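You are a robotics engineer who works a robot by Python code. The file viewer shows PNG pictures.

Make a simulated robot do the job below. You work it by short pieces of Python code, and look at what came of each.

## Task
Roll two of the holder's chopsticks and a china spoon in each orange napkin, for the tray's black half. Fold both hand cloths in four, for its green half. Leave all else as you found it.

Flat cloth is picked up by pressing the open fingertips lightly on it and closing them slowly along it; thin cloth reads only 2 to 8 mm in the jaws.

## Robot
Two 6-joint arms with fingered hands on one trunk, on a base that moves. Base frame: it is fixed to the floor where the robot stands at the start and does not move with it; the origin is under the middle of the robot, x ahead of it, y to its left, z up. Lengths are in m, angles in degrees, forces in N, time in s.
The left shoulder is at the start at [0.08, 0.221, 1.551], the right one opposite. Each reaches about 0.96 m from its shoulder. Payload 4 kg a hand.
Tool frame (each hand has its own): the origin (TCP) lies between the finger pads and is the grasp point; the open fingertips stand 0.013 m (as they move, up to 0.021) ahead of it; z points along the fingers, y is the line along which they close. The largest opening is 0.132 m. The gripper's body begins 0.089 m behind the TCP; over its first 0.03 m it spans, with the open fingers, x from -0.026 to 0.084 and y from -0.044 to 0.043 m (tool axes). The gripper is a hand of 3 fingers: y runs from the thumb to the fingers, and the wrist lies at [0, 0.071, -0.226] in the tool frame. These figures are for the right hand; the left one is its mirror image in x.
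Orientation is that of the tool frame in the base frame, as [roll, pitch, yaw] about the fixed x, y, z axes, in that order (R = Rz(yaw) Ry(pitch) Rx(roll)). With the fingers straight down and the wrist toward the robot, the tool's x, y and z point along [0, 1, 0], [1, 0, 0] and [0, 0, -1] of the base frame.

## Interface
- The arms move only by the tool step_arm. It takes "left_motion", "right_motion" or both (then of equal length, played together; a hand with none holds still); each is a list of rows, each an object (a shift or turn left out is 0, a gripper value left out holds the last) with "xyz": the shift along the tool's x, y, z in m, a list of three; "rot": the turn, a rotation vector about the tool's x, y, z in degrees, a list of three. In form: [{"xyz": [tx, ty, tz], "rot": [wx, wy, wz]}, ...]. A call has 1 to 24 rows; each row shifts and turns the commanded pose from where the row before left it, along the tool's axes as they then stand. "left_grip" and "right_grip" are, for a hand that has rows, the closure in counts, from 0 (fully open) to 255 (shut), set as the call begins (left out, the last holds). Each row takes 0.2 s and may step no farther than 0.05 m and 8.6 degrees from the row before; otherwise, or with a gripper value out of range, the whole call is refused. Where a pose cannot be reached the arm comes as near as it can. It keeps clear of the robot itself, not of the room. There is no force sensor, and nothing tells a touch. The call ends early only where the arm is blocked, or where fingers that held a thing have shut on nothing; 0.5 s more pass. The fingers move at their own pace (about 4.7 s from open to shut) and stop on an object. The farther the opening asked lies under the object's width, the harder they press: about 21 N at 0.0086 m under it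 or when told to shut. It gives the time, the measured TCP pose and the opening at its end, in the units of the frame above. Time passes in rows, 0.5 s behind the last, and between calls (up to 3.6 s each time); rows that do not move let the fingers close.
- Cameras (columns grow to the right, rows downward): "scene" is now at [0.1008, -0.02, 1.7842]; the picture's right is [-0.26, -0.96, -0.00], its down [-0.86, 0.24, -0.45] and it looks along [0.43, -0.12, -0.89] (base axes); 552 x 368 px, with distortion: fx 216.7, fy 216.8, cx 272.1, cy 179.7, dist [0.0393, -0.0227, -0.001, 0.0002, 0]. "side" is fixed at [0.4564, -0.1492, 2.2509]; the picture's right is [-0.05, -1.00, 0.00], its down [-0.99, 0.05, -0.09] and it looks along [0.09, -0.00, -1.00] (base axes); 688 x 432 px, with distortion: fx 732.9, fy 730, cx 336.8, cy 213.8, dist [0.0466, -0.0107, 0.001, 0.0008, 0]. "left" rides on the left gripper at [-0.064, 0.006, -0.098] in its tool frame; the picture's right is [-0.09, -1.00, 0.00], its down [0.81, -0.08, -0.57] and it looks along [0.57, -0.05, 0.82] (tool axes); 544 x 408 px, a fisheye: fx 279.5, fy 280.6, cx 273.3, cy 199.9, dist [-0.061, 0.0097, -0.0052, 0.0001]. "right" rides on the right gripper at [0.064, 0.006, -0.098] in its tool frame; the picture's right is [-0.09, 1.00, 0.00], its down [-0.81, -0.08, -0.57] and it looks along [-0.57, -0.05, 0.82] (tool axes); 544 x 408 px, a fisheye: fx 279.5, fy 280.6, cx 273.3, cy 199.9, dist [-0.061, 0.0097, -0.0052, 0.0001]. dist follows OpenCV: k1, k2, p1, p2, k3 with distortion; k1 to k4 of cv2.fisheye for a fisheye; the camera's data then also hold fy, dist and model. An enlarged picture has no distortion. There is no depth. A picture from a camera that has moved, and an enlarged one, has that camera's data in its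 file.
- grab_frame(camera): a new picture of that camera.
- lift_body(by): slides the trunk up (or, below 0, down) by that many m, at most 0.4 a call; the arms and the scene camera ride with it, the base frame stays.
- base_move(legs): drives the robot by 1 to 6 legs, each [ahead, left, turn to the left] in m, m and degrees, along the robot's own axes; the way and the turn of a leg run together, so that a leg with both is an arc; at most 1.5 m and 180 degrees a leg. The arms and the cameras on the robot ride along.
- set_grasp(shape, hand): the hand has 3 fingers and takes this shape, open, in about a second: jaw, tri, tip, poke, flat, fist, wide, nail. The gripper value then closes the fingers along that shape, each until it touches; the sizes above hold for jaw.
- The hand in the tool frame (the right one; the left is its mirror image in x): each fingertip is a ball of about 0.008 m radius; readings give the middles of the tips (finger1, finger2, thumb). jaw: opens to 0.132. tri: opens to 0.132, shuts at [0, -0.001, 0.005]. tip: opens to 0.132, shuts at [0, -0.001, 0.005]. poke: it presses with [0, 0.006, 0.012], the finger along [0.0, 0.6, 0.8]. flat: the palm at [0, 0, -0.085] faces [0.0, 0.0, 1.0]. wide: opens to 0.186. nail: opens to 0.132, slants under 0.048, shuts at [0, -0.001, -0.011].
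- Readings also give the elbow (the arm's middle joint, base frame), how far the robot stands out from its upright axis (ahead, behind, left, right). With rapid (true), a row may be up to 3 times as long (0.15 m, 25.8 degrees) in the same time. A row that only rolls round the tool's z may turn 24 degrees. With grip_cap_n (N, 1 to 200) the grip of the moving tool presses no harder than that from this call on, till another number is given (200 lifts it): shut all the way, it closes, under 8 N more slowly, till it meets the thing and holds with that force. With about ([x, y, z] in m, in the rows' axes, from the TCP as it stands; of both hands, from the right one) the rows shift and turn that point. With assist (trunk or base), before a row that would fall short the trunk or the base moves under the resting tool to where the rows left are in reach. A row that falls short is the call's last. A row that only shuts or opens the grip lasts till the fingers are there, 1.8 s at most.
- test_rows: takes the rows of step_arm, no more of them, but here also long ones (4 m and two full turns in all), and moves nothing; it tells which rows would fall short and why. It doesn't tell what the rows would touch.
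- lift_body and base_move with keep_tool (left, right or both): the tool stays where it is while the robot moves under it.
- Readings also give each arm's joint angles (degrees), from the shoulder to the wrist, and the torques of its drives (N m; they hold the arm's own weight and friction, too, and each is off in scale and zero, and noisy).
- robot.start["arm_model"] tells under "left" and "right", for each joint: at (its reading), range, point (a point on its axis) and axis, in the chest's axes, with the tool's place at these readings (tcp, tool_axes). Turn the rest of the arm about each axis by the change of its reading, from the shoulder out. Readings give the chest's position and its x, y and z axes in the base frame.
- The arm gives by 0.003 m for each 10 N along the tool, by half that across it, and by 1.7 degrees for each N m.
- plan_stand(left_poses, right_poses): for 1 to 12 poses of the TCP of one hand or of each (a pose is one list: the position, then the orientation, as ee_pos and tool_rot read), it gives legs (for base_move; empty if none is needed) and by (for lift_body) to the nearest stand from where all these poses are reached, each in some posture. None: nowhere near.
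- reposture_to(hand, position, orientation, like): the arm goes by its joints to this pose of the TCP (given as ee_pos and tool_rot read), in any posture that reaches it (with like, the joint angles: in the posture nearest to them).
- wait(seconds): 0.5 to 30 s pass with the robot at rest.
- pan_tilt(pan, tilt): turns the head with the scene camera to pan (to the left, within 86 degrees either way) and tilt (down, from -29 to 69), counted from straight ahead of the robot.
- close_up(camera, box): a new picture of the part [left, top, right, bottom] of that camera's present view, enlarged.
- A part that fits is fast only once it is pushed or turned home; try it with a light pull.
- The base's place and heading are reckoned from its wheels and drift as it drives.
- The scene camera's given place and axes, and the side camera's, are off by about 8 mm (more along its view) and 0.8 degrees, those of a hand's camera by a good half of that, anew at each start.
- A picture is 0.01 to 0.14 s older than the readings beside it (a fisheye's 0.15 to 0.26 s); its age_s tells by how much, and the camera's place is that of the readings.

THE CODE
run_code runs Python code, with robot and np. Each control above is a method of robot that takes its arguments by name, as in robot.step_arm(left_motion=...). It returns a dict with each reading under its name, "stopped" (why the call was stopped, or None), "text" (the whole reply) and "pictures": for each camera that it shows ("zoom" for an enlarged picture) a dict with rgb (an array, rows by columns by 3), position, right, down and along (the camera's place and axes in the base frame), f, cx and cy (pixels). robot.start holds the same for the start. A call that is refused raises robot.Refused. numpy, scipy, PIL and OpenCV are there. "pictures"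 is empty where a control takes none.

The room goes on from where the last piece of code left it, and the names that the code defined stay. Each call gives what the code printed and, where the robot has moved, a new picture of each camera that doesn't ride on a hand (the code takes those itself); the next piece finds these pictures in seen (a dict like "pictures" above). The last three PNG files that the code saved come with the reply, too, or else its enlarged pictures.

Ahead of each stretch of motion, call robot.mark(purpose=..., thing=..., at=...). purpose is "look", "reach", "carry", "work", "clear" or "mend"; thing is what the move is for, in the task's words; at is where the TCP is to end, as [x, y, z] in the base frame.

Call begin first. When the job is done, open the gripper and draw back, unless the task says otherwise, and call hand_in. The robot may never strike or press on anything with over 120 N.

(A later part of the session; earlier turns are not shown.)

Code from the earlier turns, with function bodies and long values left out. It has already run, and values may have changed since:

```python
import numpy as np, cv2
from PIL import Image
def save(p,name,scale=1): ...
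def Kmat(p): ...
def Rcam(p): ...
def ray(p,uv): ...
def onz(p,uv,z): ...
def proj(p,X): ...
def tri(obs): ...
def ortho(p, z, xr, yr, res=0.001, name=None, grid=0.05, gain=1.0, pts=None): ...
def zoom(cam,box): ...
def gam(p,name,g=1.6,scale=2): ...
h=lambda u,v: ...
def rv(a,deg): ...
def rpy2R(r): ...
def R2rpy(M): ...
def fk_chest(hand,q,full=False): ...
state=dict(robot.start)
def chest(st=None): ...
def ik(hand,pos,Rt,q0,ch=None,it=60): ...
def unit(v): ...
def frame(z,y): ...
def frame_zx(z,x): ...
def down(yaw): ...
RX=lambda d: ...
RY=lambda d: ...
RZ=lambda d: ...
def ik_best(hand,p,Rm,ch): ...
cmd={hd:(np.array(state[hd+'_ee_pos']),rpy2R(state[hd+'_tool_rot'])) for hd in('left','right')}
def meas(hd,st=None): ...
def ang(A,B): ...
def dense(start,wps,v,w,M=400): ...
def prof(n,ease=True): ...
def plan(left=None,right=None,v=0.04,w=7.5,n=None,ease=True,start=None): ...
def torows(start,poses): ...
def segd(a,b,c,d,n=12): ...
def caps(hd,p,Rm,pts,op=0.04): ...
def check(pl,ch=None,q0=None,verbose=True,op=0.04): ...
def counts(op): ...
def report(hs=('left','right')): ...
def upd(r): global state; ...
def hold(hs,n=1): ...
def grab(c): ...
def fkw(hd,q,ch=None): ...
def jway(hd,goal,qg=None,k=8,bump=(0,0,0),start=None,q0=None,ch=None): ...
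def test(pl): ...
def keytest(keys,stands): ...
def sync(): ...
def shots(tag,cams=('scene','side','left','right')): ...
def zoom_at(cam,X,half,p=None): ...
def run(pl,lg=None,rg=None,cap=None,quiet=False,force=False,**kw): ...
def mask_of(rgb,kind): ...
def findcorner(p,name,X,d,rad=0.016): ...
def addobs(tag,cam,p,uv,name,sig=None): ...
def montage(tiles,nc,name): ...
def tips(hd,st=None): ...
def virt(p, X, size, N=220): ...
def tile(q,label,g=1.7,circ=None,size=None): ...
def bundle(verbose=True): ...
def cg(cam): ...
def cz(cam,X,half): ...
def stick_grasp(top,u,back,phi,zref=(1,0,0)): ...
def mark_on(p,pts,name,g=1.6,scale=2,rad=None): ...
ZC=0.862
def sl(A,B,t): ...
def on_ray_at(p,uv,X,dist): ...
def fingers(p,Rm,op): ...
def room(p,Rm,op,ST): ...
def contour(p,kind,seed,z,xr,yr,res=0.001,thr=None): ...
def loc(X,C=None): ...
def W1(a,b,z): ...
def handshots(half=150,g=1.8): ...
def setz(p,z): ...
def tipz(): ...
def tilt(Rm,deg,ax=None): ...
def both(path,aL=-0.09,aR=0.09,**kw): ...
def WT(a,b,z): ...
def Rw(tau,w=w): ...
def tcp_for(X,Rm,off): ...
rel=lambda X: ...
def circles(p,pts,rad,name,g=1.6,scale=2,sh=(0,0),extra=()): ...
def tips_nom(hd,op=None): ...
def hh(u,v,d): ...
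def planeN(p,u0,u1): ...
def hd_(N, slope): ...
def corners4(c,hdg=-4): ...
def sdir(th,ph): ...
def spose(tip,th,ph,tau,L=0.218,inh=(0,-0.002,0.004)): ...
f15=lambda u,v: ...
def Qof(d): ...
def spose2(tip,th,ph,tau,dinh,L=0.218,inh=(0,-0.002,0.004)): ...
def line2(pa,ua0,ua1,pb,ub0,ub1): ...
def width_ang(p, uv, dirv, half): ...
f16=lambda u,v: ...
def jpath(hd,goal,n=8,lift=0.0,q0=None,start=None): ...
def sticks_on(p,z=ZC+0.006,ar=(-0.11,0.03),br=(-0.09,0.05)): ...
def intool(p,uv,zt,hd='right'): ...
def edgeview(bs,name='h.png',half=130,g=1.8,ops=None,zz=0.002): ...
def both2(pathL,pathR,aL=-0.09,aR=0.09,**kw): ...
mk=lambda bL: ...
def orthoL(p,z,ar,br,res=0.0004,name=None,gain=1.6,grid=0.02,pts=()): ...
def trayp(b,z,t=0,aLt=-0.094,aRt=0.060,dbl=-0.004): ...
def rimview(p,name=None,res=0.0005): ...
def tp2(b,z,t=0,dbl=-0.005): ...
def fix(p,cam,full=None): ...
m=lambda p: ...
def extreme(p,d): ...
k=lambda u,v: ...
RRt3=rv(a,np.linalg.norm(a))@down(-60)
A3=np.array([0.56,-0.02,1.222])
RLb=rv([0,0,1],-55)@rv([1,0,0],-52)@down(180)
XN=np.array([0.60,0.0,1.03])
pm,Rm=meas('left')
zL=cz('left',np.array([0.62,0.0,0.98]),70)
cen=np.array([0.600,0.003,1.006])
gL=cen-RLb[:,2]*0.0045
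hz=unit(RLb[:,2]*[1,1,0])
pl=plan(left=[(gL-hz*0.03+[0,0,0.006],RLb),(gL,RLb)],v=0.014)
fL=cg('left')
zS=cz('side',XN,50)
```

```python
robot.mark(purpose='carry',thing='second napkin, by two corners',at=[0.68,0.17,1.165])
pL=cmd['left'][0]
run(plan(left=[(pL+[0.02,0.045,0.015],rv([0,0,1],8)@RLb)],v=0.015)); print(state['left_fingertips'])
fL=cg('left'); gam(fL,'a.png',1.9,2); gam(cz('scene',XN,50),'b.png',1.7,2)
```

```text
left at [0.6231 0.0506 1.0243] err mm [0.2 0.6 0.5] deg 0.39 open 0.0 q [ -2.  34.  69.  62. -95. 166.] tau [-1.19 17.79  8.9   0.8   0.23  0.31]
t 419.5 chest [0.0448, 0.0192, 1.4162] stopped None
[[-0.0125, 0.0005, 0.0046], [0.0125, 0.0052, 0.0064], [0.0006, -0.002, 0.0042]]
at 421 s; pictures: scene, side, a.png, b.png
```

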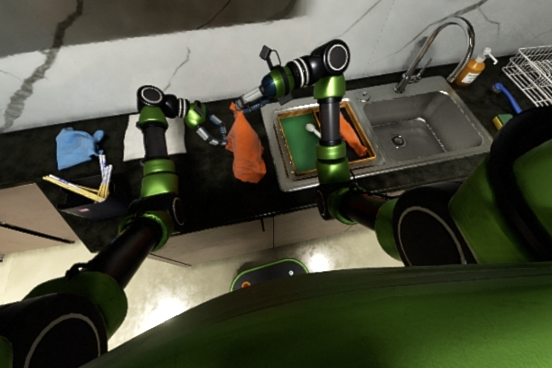

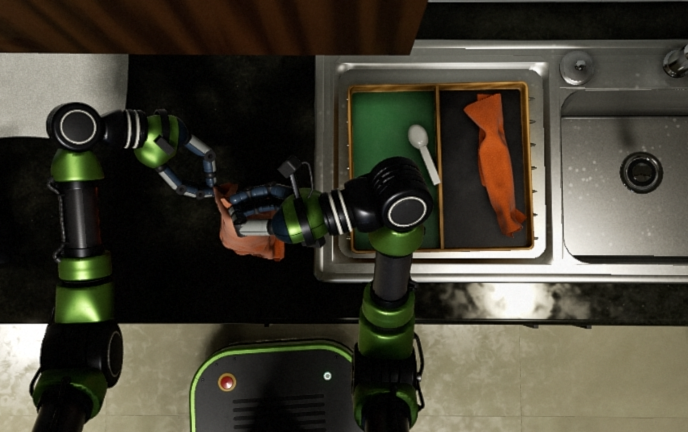

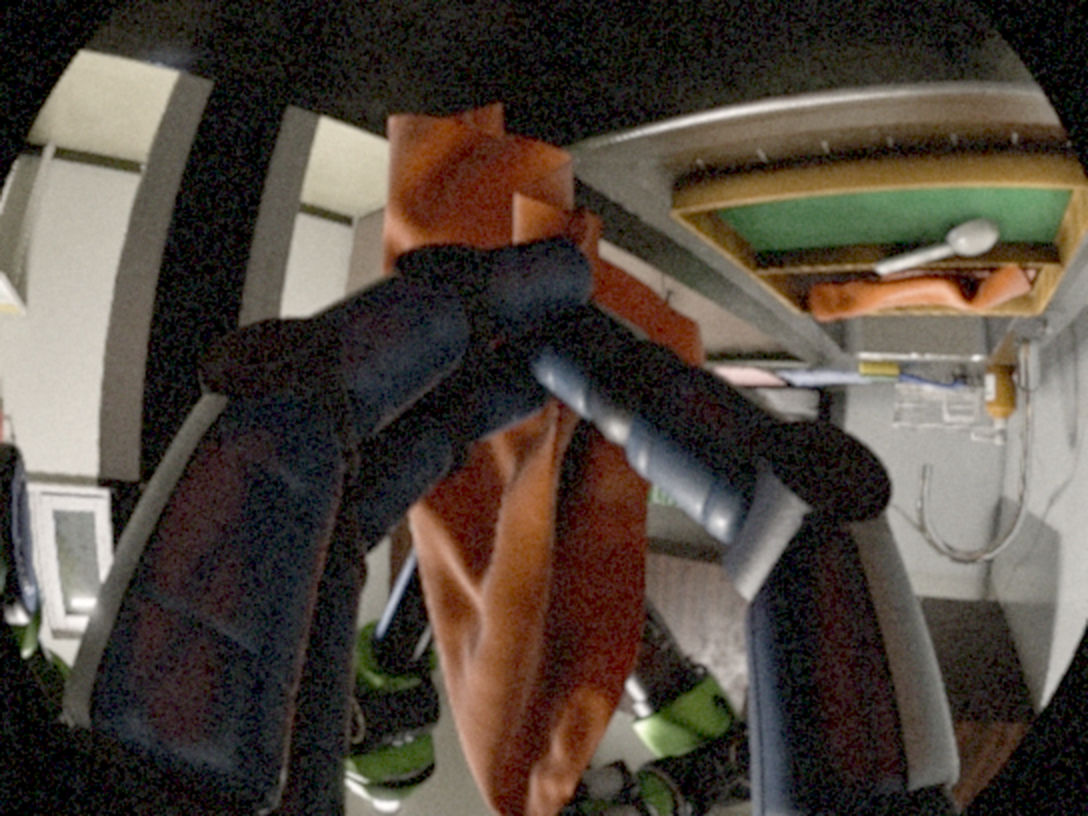

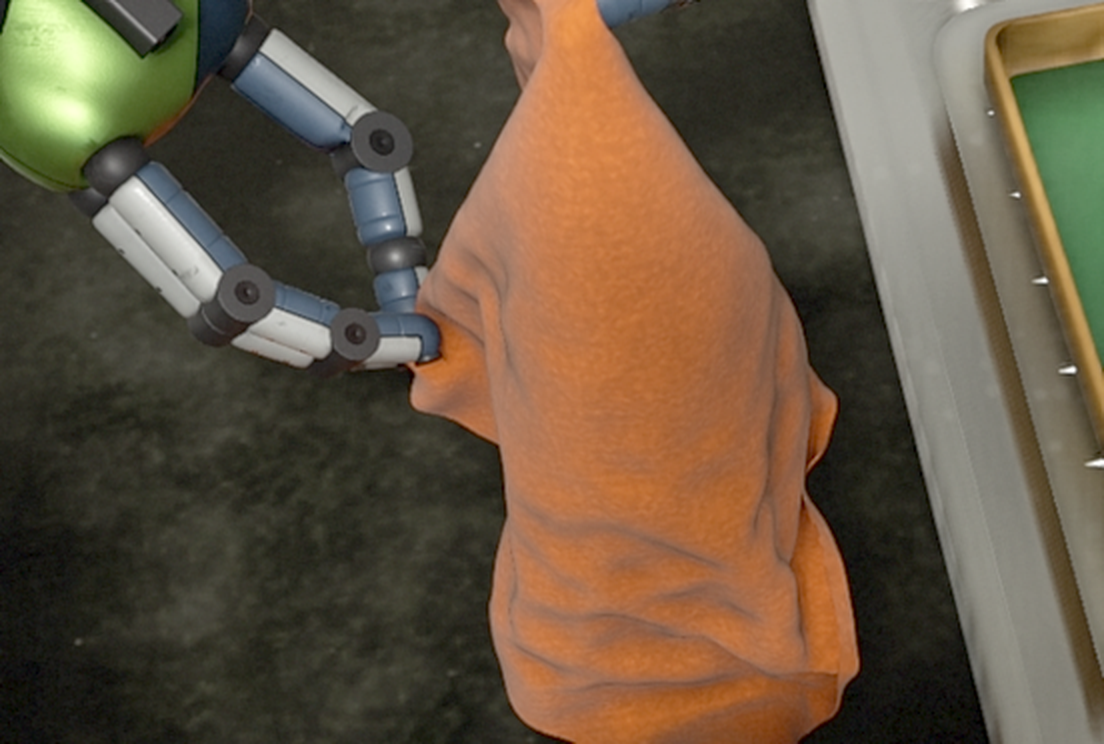

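```python
RLh=rv([1,0,0],-10)@rv([0,1,0],-15)@down(150); RRh=rv([1,0,0],8)@rv([0,1,0],-20)@down(-100)
pL,RL0=cmd['left']; pR,RR0=cmd['right']
wl=[([0.66,0.115,1.06],sl(RL0,RLh,0.35)),([0.70,0.16,1.125],sl(RL0,RLh,0.75)),([0.72,0.166,1.165],RLh)]
wr=[([0.62,-0.03,1.215],sl(RR0,RRh,0.35)),([0.68,-0.043,1.185],sl(RR0,RRh,0.75)),([0.71,-0.049,1.165],RRh)]
pl=plan(left=wl,right=wr,n=15); check(pl,op=0.0)
d=np.array([np.linalg.norm(a[0]-b[0]) for a,b in zip(pl['left'],pl['right'])]); print(d.round(3)); assert d.max()<0.222
run(pl)
XN=np.array([0.71,0.06,1.02])
gam(cz('scene',XN,70),'a.png',1.6,2); gam(cz('side',XN,130),'b.png',1.7,2)
Image.fromarray(np.hstack([(255*(cg(c)['rgb']/255.)**(1/1.6)).astype(np.uint8) for c in('left','right')])).save('c.png')
```

```text
left 15 rows; ik err 0.0000 0.0 qmin [ -1.  32.  70.  24. -94. 163.] qmax [  3.  34. 107.  61. -86. 165.] end [ -1.  33. 107.  24. -86. 163.] dq 4.0
   near: {}
right 15 rows; ik err 0.0000 0.0 qmin [  -6.   23.  103.   43. -104.  104.] qmax [  5.  35. 114. 101. -98. 123.] end [ -6.  35. 103.  43. -98. 123.] dq 5.0
   near: {}
   arm-arm 0.15 ('palm', 'thumb', 14)
[0.219 0.218 0.218 0.217 0.216 0.215 0.214 0.213 0.213 0.213 0.212 0.213
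 0.214 0.215 0.215]
left at [0.7198 0.1671 1.1644] err mm [-0.2  1.1 -0.6] deg 0.26 open 0.0 q [ -0.  32. 108.  25. -86. 163.] tau [-0.64 15.73  7.87  0.19  0.97 -0.06]
right at [ 0.7102 -0.0489  1.165 ] err mm [0.2 0.1 0. ] deg 0.09 open 0.0031 q [ -6.  35. 104.  43. -99. 124.] tau [-1.85 27.88  8.59  0.3   0.27 -0.06]
t 424.0 chest [0.0451, 0.0194, 1.4162] stopped None
at 425 s; pictures: scene, side, a.png, b.png, c.png
```

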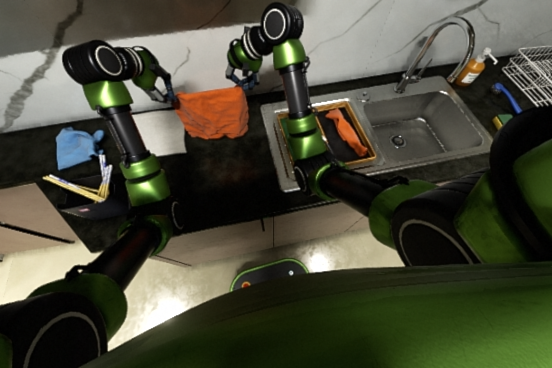

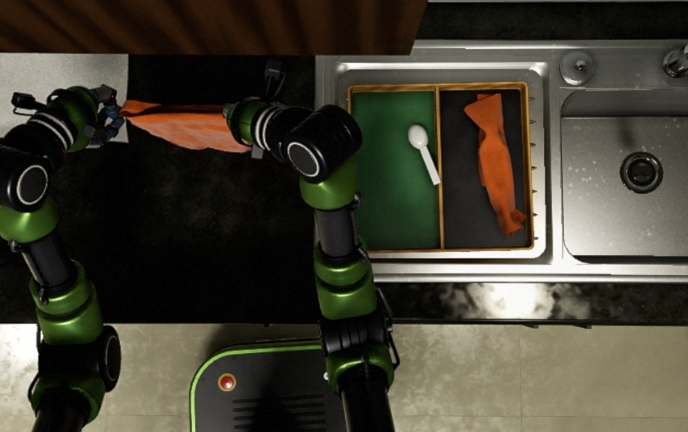

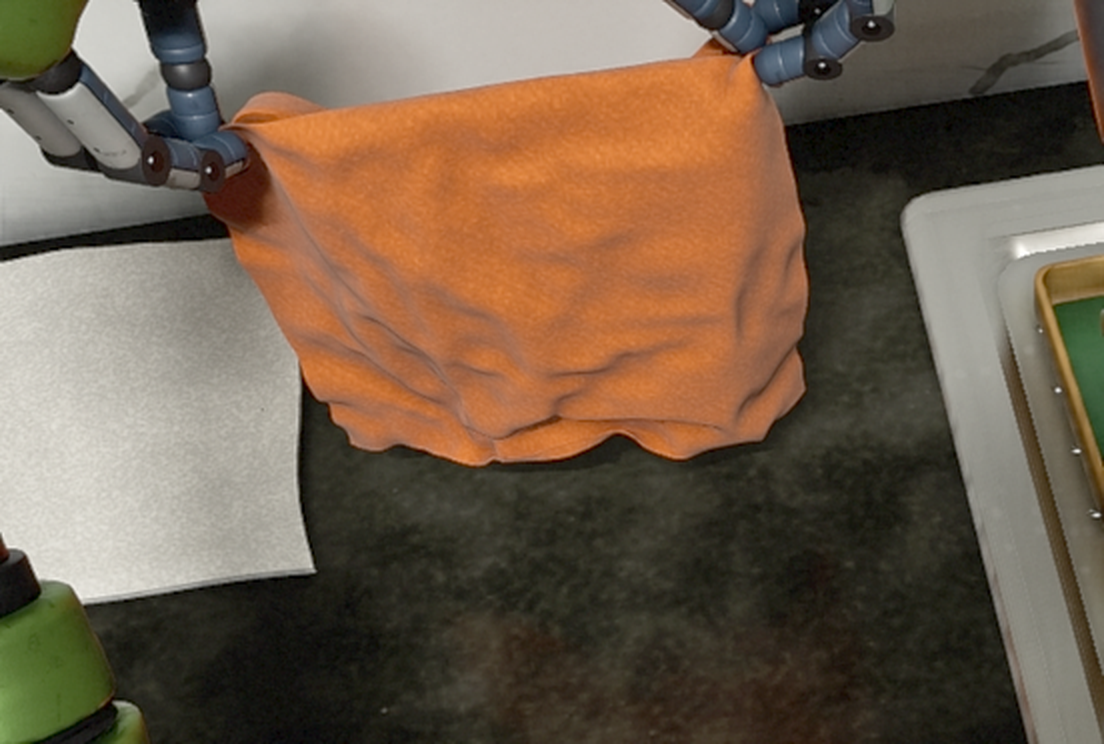

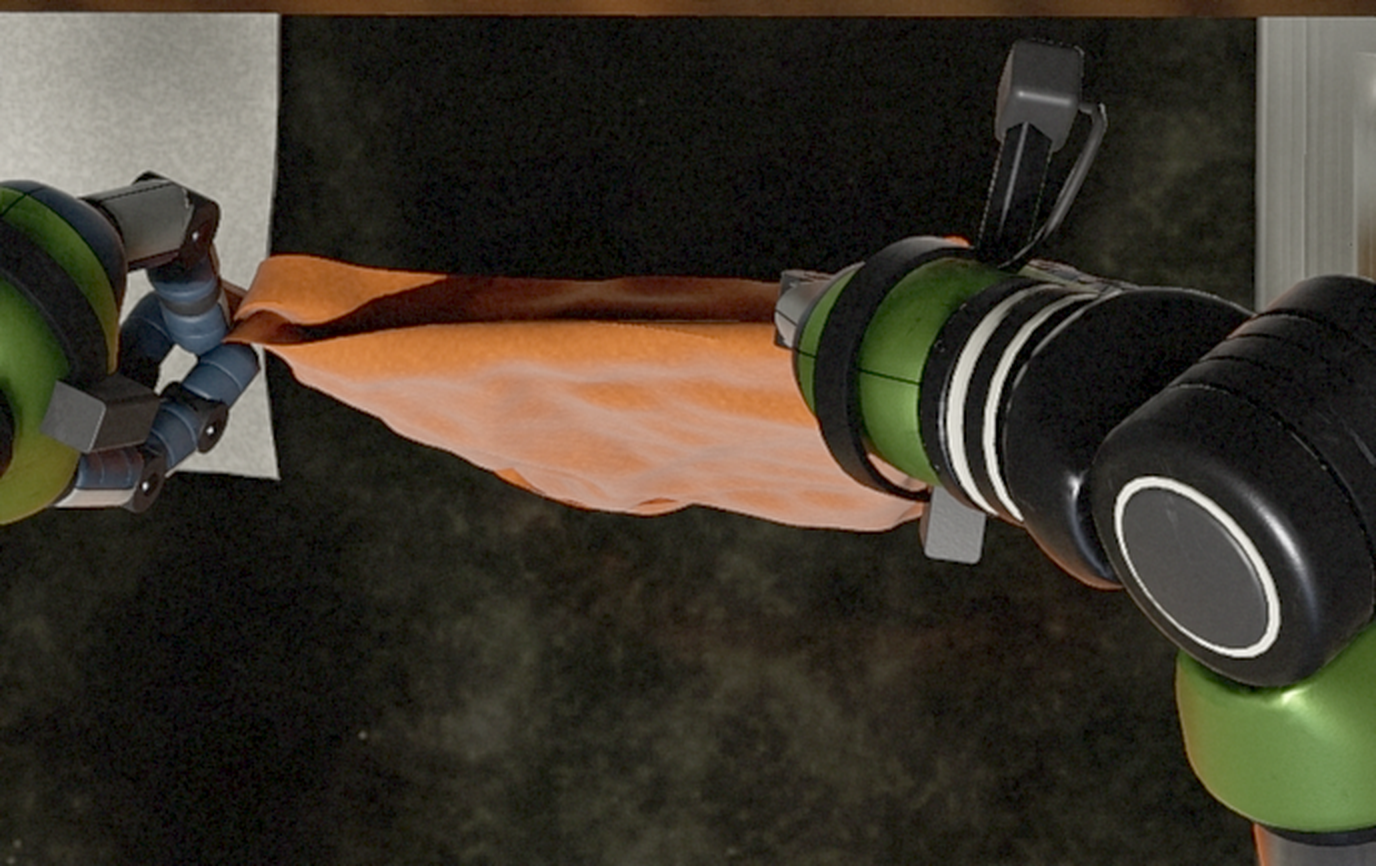

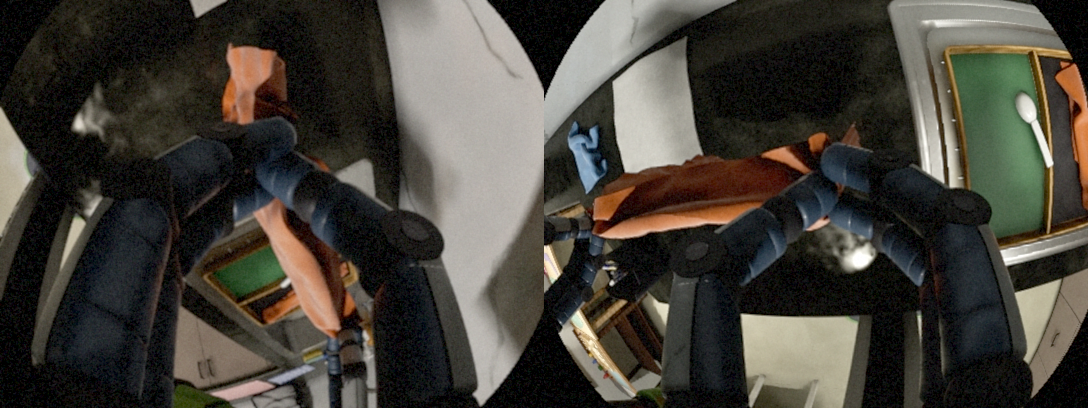

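```python
RLe=rv([0,1,0],-12)@down(150); RRe=rv([0,1,0],-12)@down(-110)
path=[(0.765,1.15,0.0),(0.775,1.128,0.1),(0.72,1.092,0.25),(0.64,1.035,0.5),(0.555,0.965,0.75),(0.495,0.915,0.95),(0.475,0.896,1.0)]
yc=lambda x:0.060+(0.552-x)*0.062
wl=[([x+0.007,yc(x)+0.108,z],sl(RLh,RLe,s)) for x,z,s in path]; wr=[([x-0.007,yc(x)-0.109,z],sl(RRh,RRe,s)) for x,z,s in path]
robot.mark(purpose='carry',thing='second napkin, spread on the work place',at=np.round(wr[-1][0],3).tolist())
pl=plan(left=wl,right=wr,v=0.026); check(pl,op=0.0)
run(pl)
XN=np.array([0.60,0.06,0.87])
gam(cz('scene',XN,60),'a.png',1.6,2); gam(cz('side',XN,130),'b.png',1.8,2); handshots(204)
```

```text
left 20 rows; ik err 0.0000 0.0 qmin [ -8. -18.  92.  16. -85. 153.] qmax [ -1.  37. 124.  24. -57. 163.] end [ -8. -18. 124.  16. -57. 153.] dq 6.0
   near: {}
right 20 rows; ik err 0.0000 0.0 qmin [-18. -13.  88.  29. -98. 115.] qmax [ -4.  39. 121.  44. -73. 124.] end [-18. -13. 121.  29. -73. 124.] dq 5.0
   near: {}
   arm-arm 0.124 ('palm', 'thumb', 19)
left at [0.4809 0.1716 0.8954] err mm [-1.1 -1.2 -0.6] deg 0.48 open 0.0 q [ -8. -19. 124.  15. -57. 153.] tau [-0.18  2.72  8.86  0.23  0.74  0.03]
right at [ 0.4675 -0.0444  0.8956] err mm [-0.5 -0.2 -0.4] deg 0.23 open 0.0031 q [-18. -13. 121.  29. -73. 124.] tau [-1.93  8.76 11.01  0.29  0.27 -0.03]
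t 429.1 chest [0.0418, 0.0193, 1.4162] stopped None
at 429 s; pictures: scene, side, a.png, b.png, h.png
```

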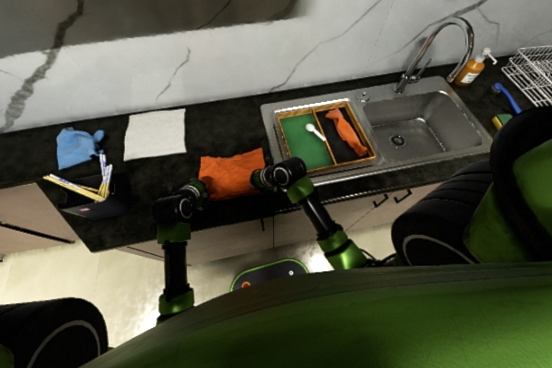

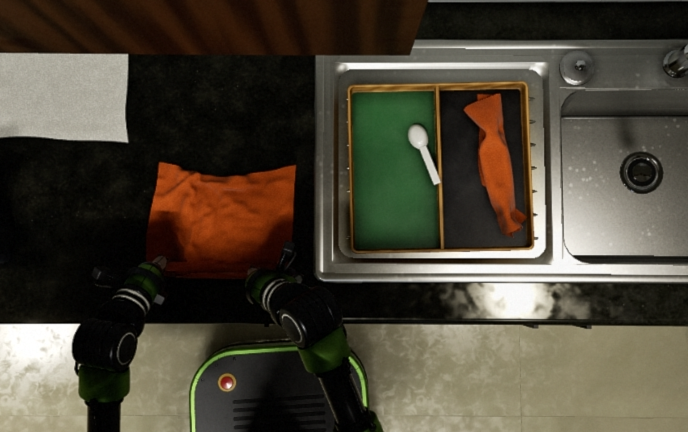

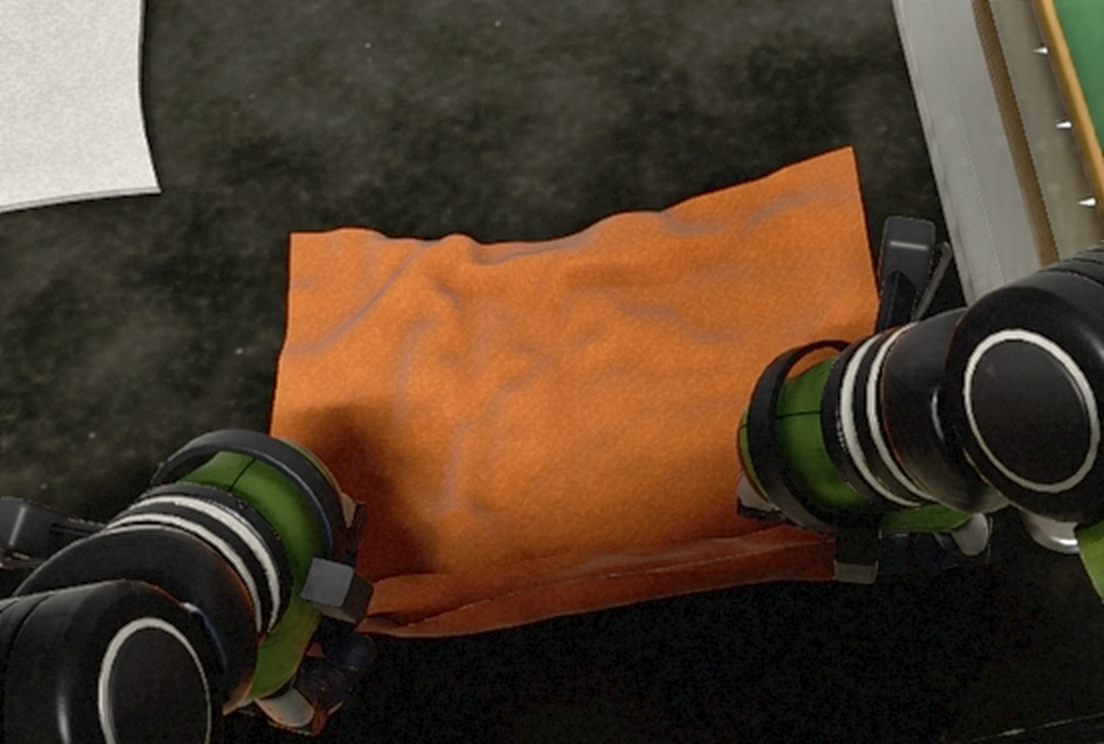

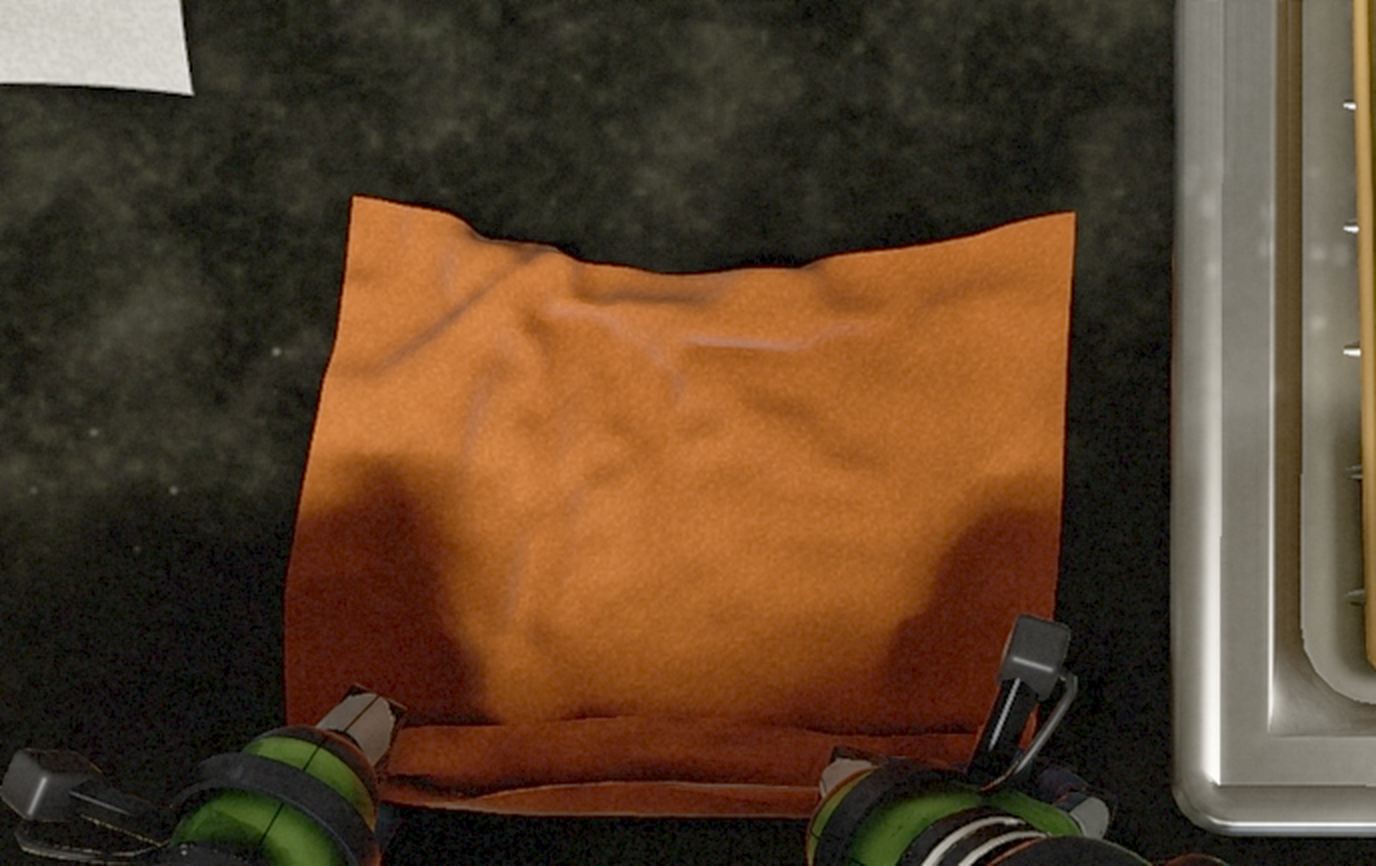

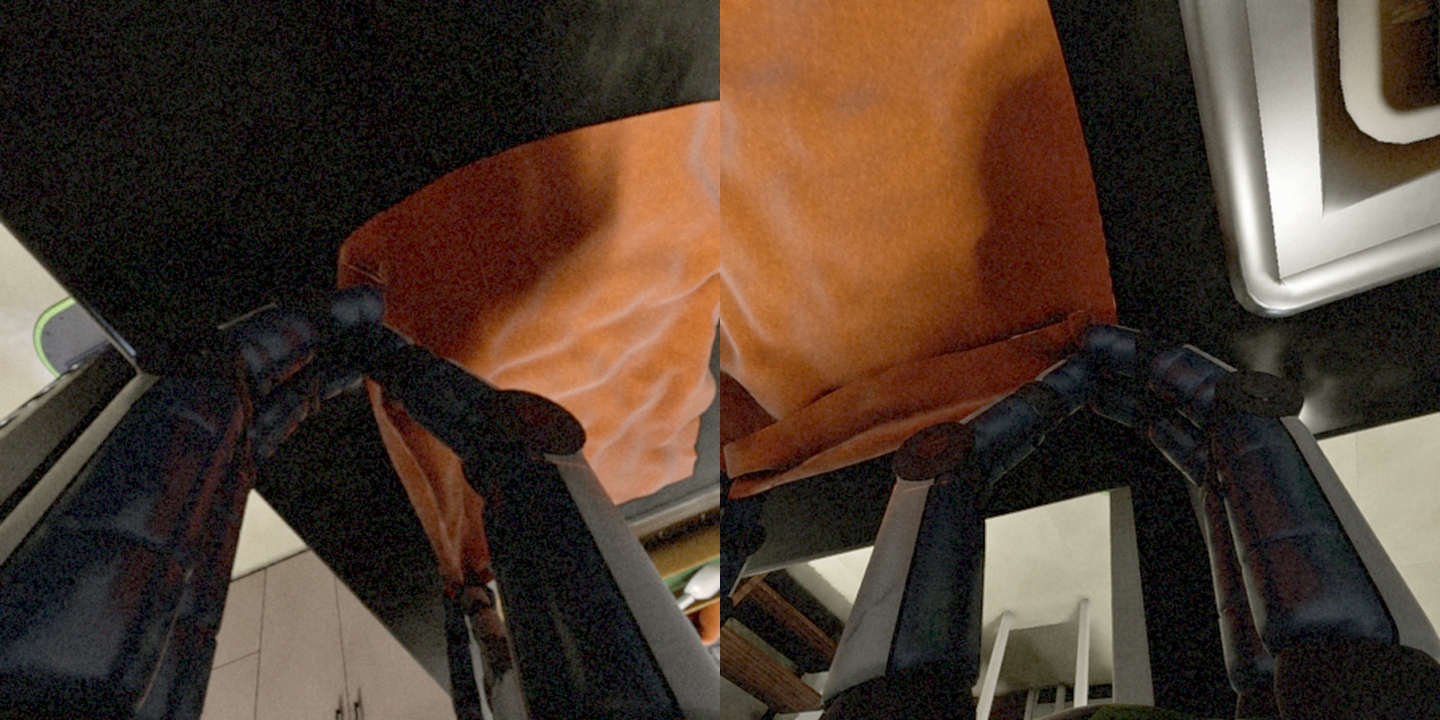

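```python
import linecache
report()
zd=cz('side',[0.56,0.06,ZC],150); ortho(zd,ZC+0.003,(0.34,0.78),(-0.16,0.28),res=0.0005,name='a.png',gain=1.5,grid=0.02)
zs=cz('scene',[0.56,0.06,ZC],70); ortho(zs,ZC+0.003,(0.34,0.78),(-0.16,0.28),res=0.0005,name='b.png',gain=1.5,grid=0.02)
handshots(200)
```

```text
left at [0.4809 0.1716 0.8954] err mm [-1.1 -1.2 -0.6] deg 0.48 open 0.0 q [ -8. -19. 124.  15. -57. 153.] tau [-0.18  2.72  8.86  0.23  0.74  0.03]
right at [ 0.4675 -0.0444  0.8956] err mm [-0.5 -0.2 -0.4] deg 0.23 open 0.0031 q [-18. -13. 121.  29. -73. 124.] tau [-1.93  8.76 11.01  0.29  0.27 -0.03]
t 429.1 chest [0.0418, 0.0193, 1.4162] stopped None
at 429 s; pictures: a.png, b.png, h.png
```

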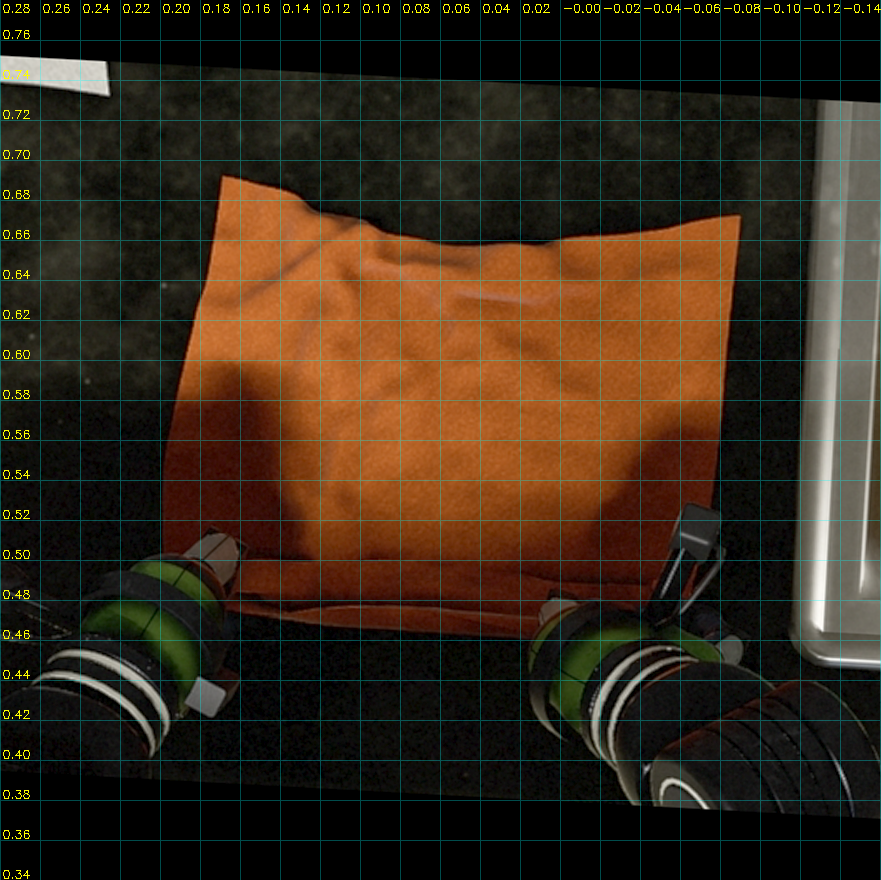

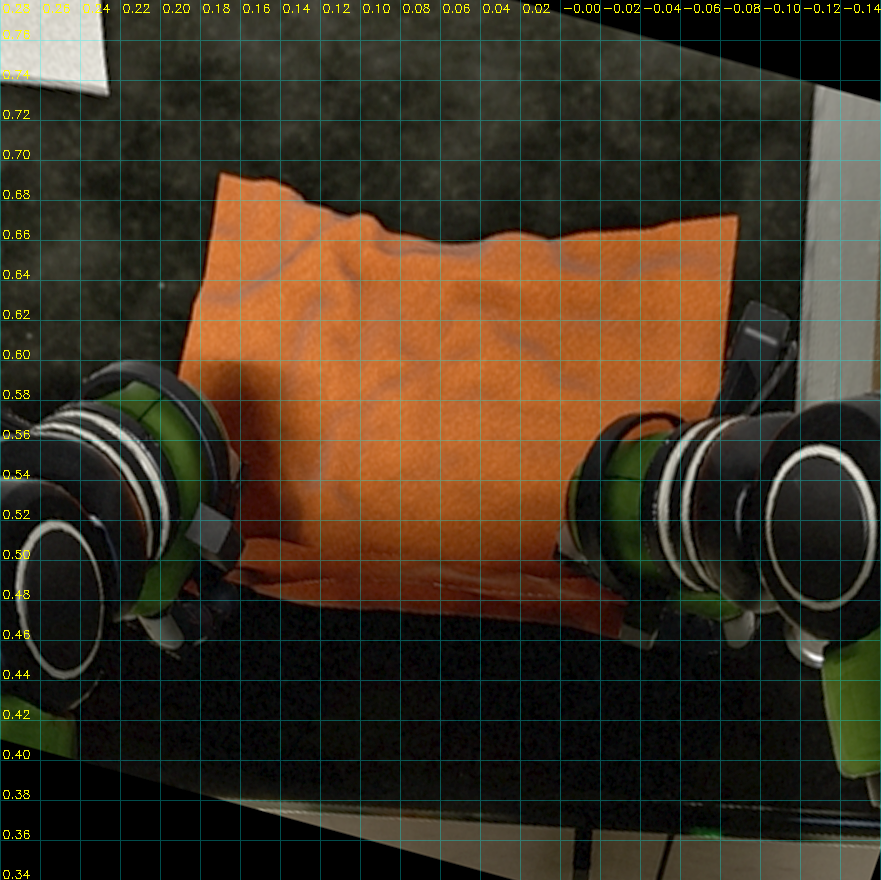

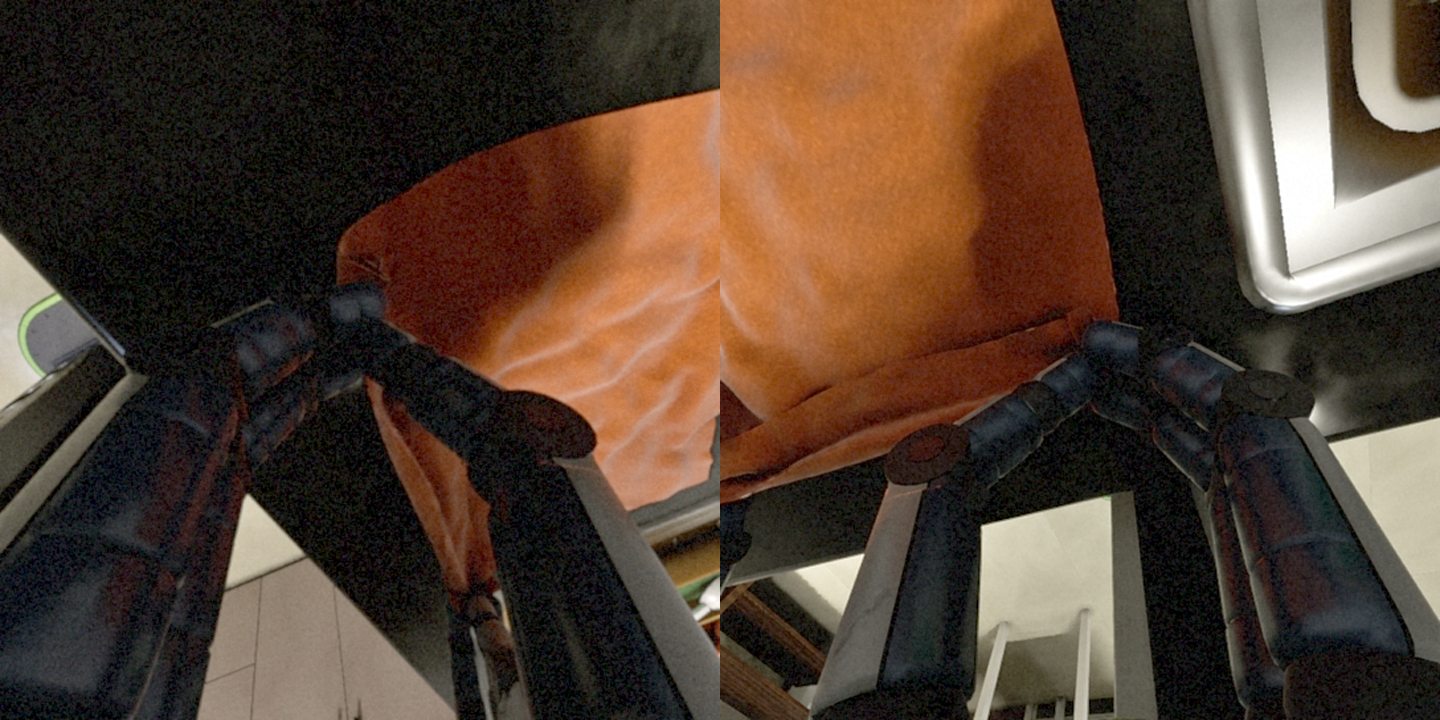

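```python
print(robot.start['arm_model']['left'].keys() if isinstance(robot.start['arm_model']['left'],dict) else '')
pL,RL0=cmd['left']; pR,RR0=cmd['right']
RLf=rv([0,1,0],-5)@down(150); RRf=rv([0,1,0],-5)@down(-110)
pl=plan(left=[([0.462,0.175,0.887],RLe),([0.446,0.177,0.878],RLf)],right=[([0.450,-0.046,0.887],RRe),([0.434,-0.048,0.878],RRf)],v=0.009,w=3)
check(pl,op=0.03); test(pl)
cp,cR=chest(); check(pl,ch=(cp+[0,0,0.13],cR),op=0.03)
print([ (j.get('range')) for j in robot.start['arm_model']['left']['joints']] if 'joints' in robot.start['arm_model']['left'] else robot.start['arm_model']['left'])
```

```text
dict_keys(['at', 'range', 'point', 'axis', 'slides', 'tcp', 'tool_axes'])
left 7 rows; ik err 0.0000 0.0 qmin [ -8. -21. 124.  16. -63. 152.] qmax [ -7. -19. 125.  16. -55. 154.] end [ -7. -20. 124.  16. -63. 154.] dq 3.0
   near: {}
right 7 rows; ik err 0.0000 0.0 qmin [-18. -15. 120.  29. -76. 124.] qmax [-17. -13. 121.  30. -71. 126.] end [-17. -14. 120.  30. -76. 126.] dq 2.0
   near: {}
   arm-arm 0.125 ('palm', 'thumb', 0)
every row is in reach
left fingertips at the last pose, as now bent (base frame): [[0.45, 0.187, 0.873], [0.435, 0.168, 0.87], [0.448, 0.175, 0.874]]
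right fingertips at the last pose, as now bent (base frame): [[0.443, -0.058, 0.874], [0.42, -0.051, 0.873], [0.435, -0.045, 0.877]]
left 7 rows; ik err 0.0000 0.0 qmin [ -8. -20. 101.  21. -42. 142.] qmax [ -7. -18. 102.  23. -35. 145.] end [ -7. -19. 101.  21. -42. 145.] dq 3.0
   near: {}
right 7 rows; ik err 0.0000 0.0 qmin [-18. -15.  98.  35. -58. 111.] qmax [-17. -13.  99.  35. -52. 114.] end [-17. -14.  98.  35. -58. 114.] dq 2.0
   near: {}
   arm-arm 0.125 ('palm', 'thumb', 0)
{'at': [0.02, 36.88, 0.0, 56.28, 0.01, -104.39, 0.0], 'range': [[-107.0, 107.0], [-66.0, 124.0], [0.0, 0.0], [2.0, 147.0], [-164.0, 164.0], [-115.0, 115.0], [-172.0, 172.0]], 'point': [[0.075, 0.2229, 0.1037], [0.0753, 0.2227, 0.0001], [0.1431, 0.2227, -0.0897], [0.3315, 0.2225, -0.2763], [0.443, 0.2225, -0.3078], [0.6752, 0.2226, -0.2943], [0.6617, 0.2225, -0.363]], 'axis': [[-0.0031, 0.0012, 1.0], [0.0004, -1.0, 0.0012], [0.0, 0.0, 0.0], [0.0004, -1.0, 0.0012], [-0.9983, -0.0005, -0.0582], [0.0004, -1.0, 0.0015], [0.1917, 0.0015, 0.9815]], 'slides': [False, False, False, False, False, False, False], 'tcp': [0.7225, 0.2223, -0.5259], 'tool_axes': [[-0.0005, 1.0, -0.0015], [0.8751, 0.0011, 0.484], [0.484, -0.0011, -0.8751]]}
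at 429 s; pictures: scene, side
```

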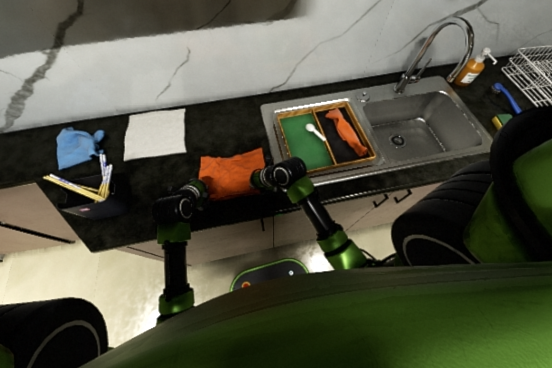

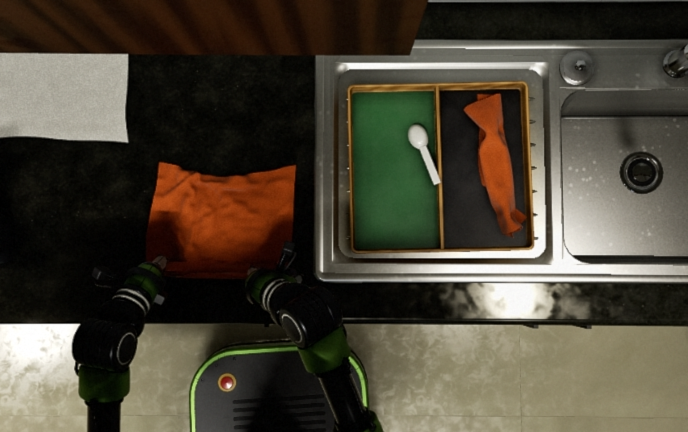

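```python
robot.mark(purpose='carry',thing='second napkin, laid flat',at=[0.446,0.177,0.881])
pl=plan(left=[([0.462,0.175,0.888],RLe),([0.446,0.177,0.881],RLe)],right=[([0.450,-0.046,0.888],RRe),([0.434,-0.048,0.881],RRe)],v=0.009,w=3)
run(pl)
zd=cz('side',[0.54,0.06,ZC],150); ortho(zd,ZC+0.003,(0.34,0.78),(-0.16,0.28),res=0.0005,name='a.png',gain=1.8,grid=0.02)
zs=cz('scene',[0.54,0.06,ZC],70); ortho(zs,ZC+0.003,(0.34,0.78),(-0.16,0.28),res=0.0005,name='b.png',gain=1.8,grid=0.02)
handshots(204)
```

```text
left at [0.4455 0.1755 0.8806] err mm [-0.5 -1.5 -0.4] deg 0.48 open 0.0 q [ -8. -25. 126.  16. -53. 152.] tau [-0.34  1.05  9.23  0.01  0.64  0.03]
right at [ 0.4338 -0.0479  0.8806] err mm [-0.2  0.1 -0.4] deg 0.18 open 0.0031 q [-20. -18. 123.  28. -69. 124.] tau [-0.98  5.94 10.61  0.22  0.22 -0.03]
t 431.8 chest [0.0414, 0.0193, 1.4162] stopped None
at 432 s; pictures: scene, side, a.png, b.png, h.png
```

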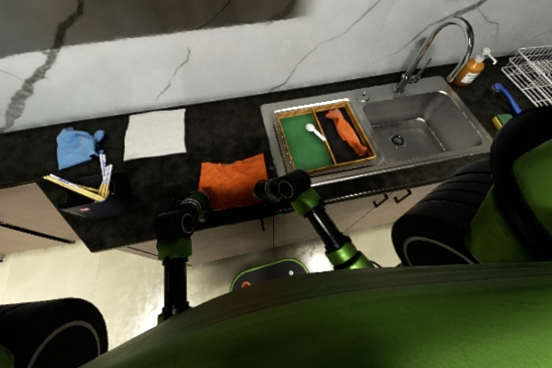

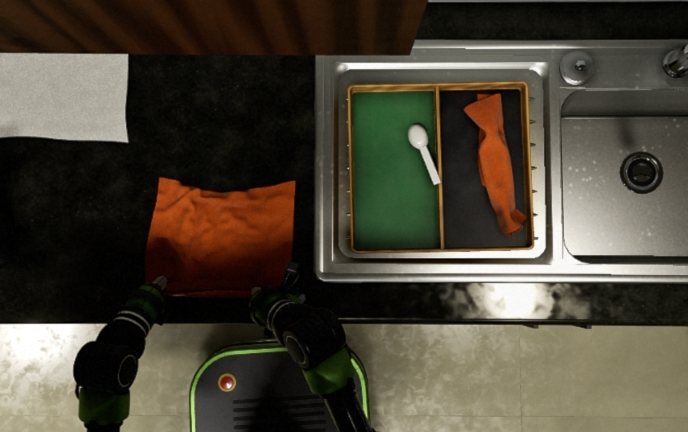

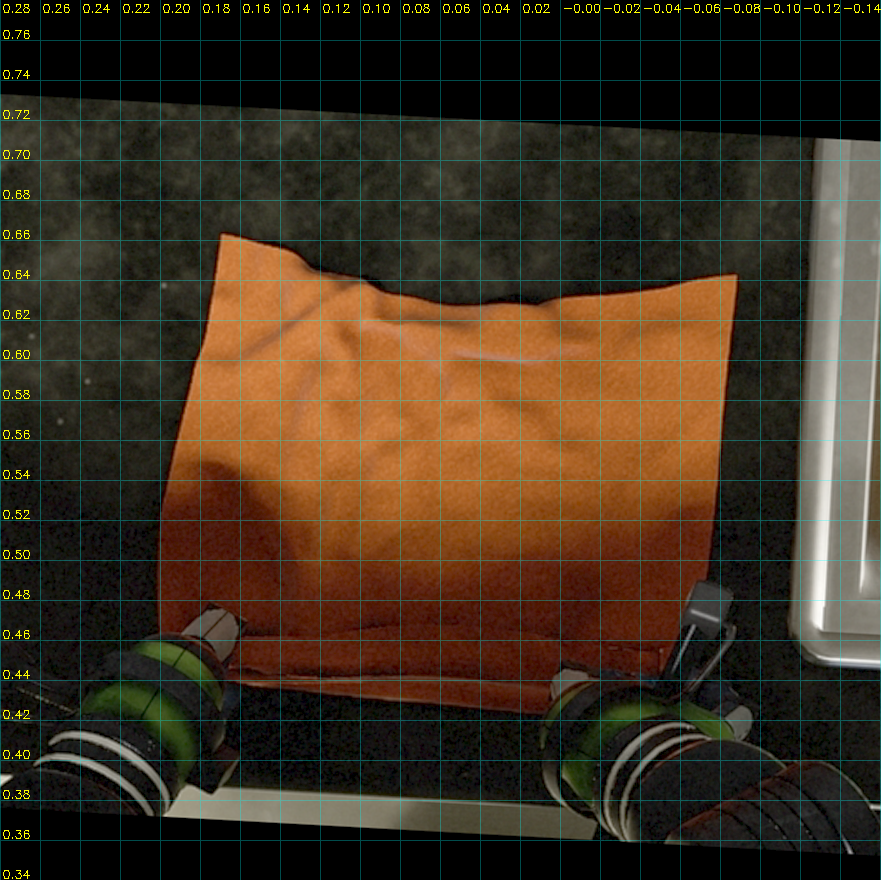

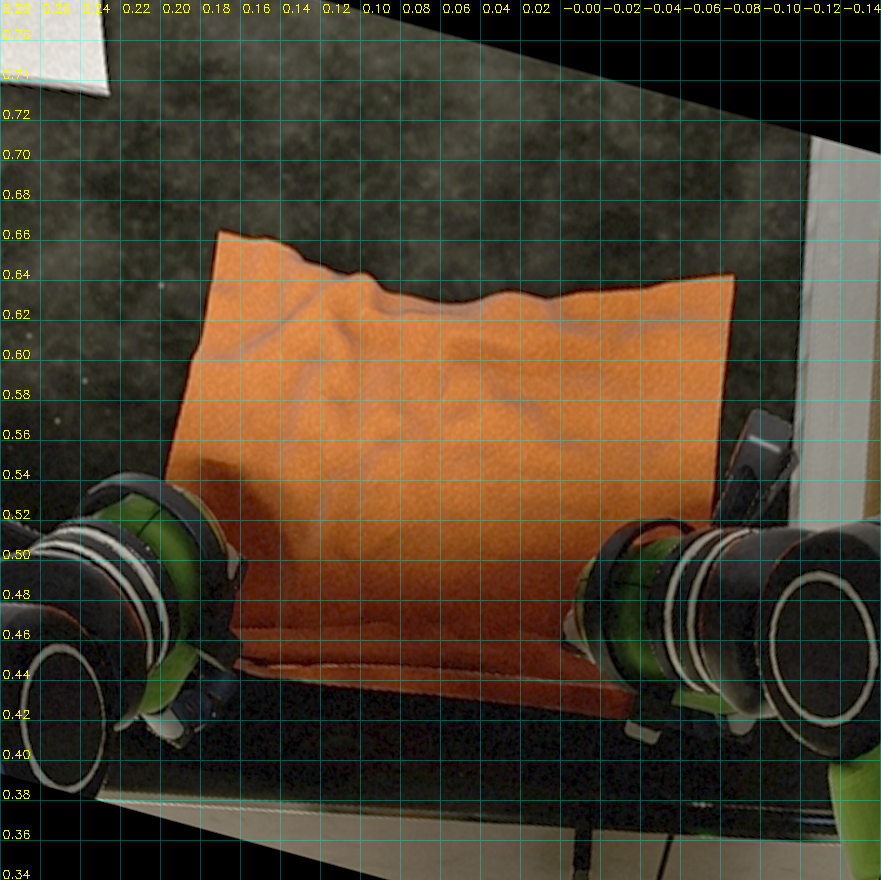

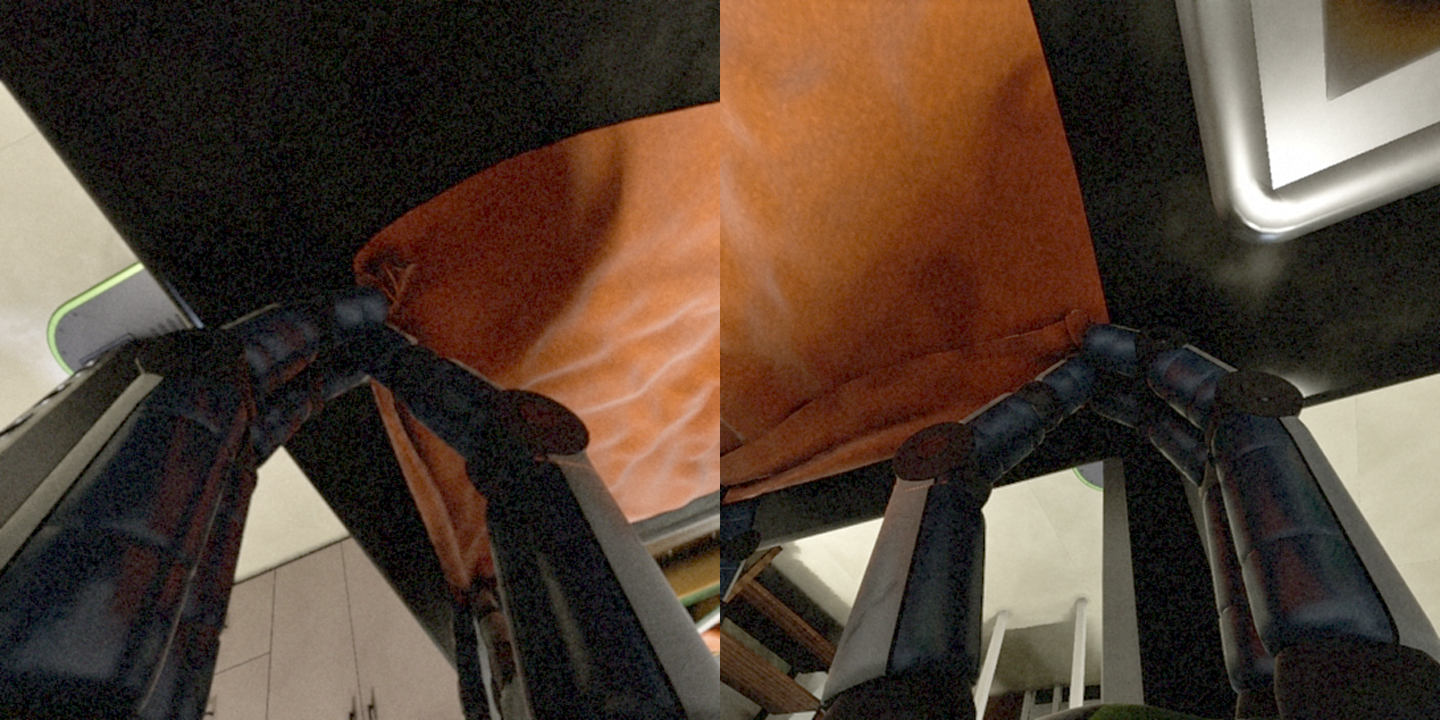

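```python
robot.mark(purpose='clear',thing='second napkin',at=[0.446,0.19,0.92])
run(hold(['left','right'],2),lg=counts(0.030),rg=counts(0.030),quiet=True)
sync(); pL,pR=cmd['left'][0],cmd['right'][0]
pl=plan(left=[(pL+[-0.004,0.002,0.02],RLe),(pL+[-0.012,0.012,0.045],RLe)],right=[(pR+[-0.002,-0.002,0.02],RRe),(pR+[-0.008,-0.012,0.045],RRe)],v=0.016); check(pl,op=0.03)
run(pl)
zd=cz('side',[0.54,0.06,ZC],150); ortho(zd,ZC+0.003,(0.34,0.70),(-0.14,0.26),res=0.0004,name='a.png',gain=2.0,grid=0.02)
zs=cz('scene',[0.48,0.06,ZC],45); gam(zs,'b.png',2.0,2)
handshots(204,2.0)
```

```text
left 4 rows; ik err 0.0000 0.0 qmin [ -8. -25. 128.  16. -61. 151.] qmax [ -5. -24. 134.  17. -55. 152.] end [ -5. -25. 134.  17. -61. 151.] dq 2.0
   near: {}
right 4 rows; ik err 0.0000 0.0 qmin [-19. -18. 124.  28. -76. 124.] qmax [-17. -18. 130.  29. -71. 125.] end [-17. -18. 130.  29. -76. 125.] dq 2.0
   near: {}
   arm-arm 0.133 ('palm', 'thumb', 0)
left at [0.433  0.1873 0.9256] err mm [-0.5 -0.4  0.1] deg 0.28 open 0.0304 q [ -5. -26. 134.  18. -61. 150.] tau [-0.75 -0.05  9.85  0.05  0.7   0.13]
right at [ 0.4256 -0.06    0.9261] err mm [-0.5 -0.1  0.4] deg 0.24 open 0.0304 q [-18. -19. 131.  28. -76. 126.] tau [-1.34  5.23 11.53  0.35  0.    0.1 ]
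t 434.3 chest [0.0411, 0.0192, 1.4162] stopped None
at 434 s; pictures: scene, side, a.png, b.png, h.png
```

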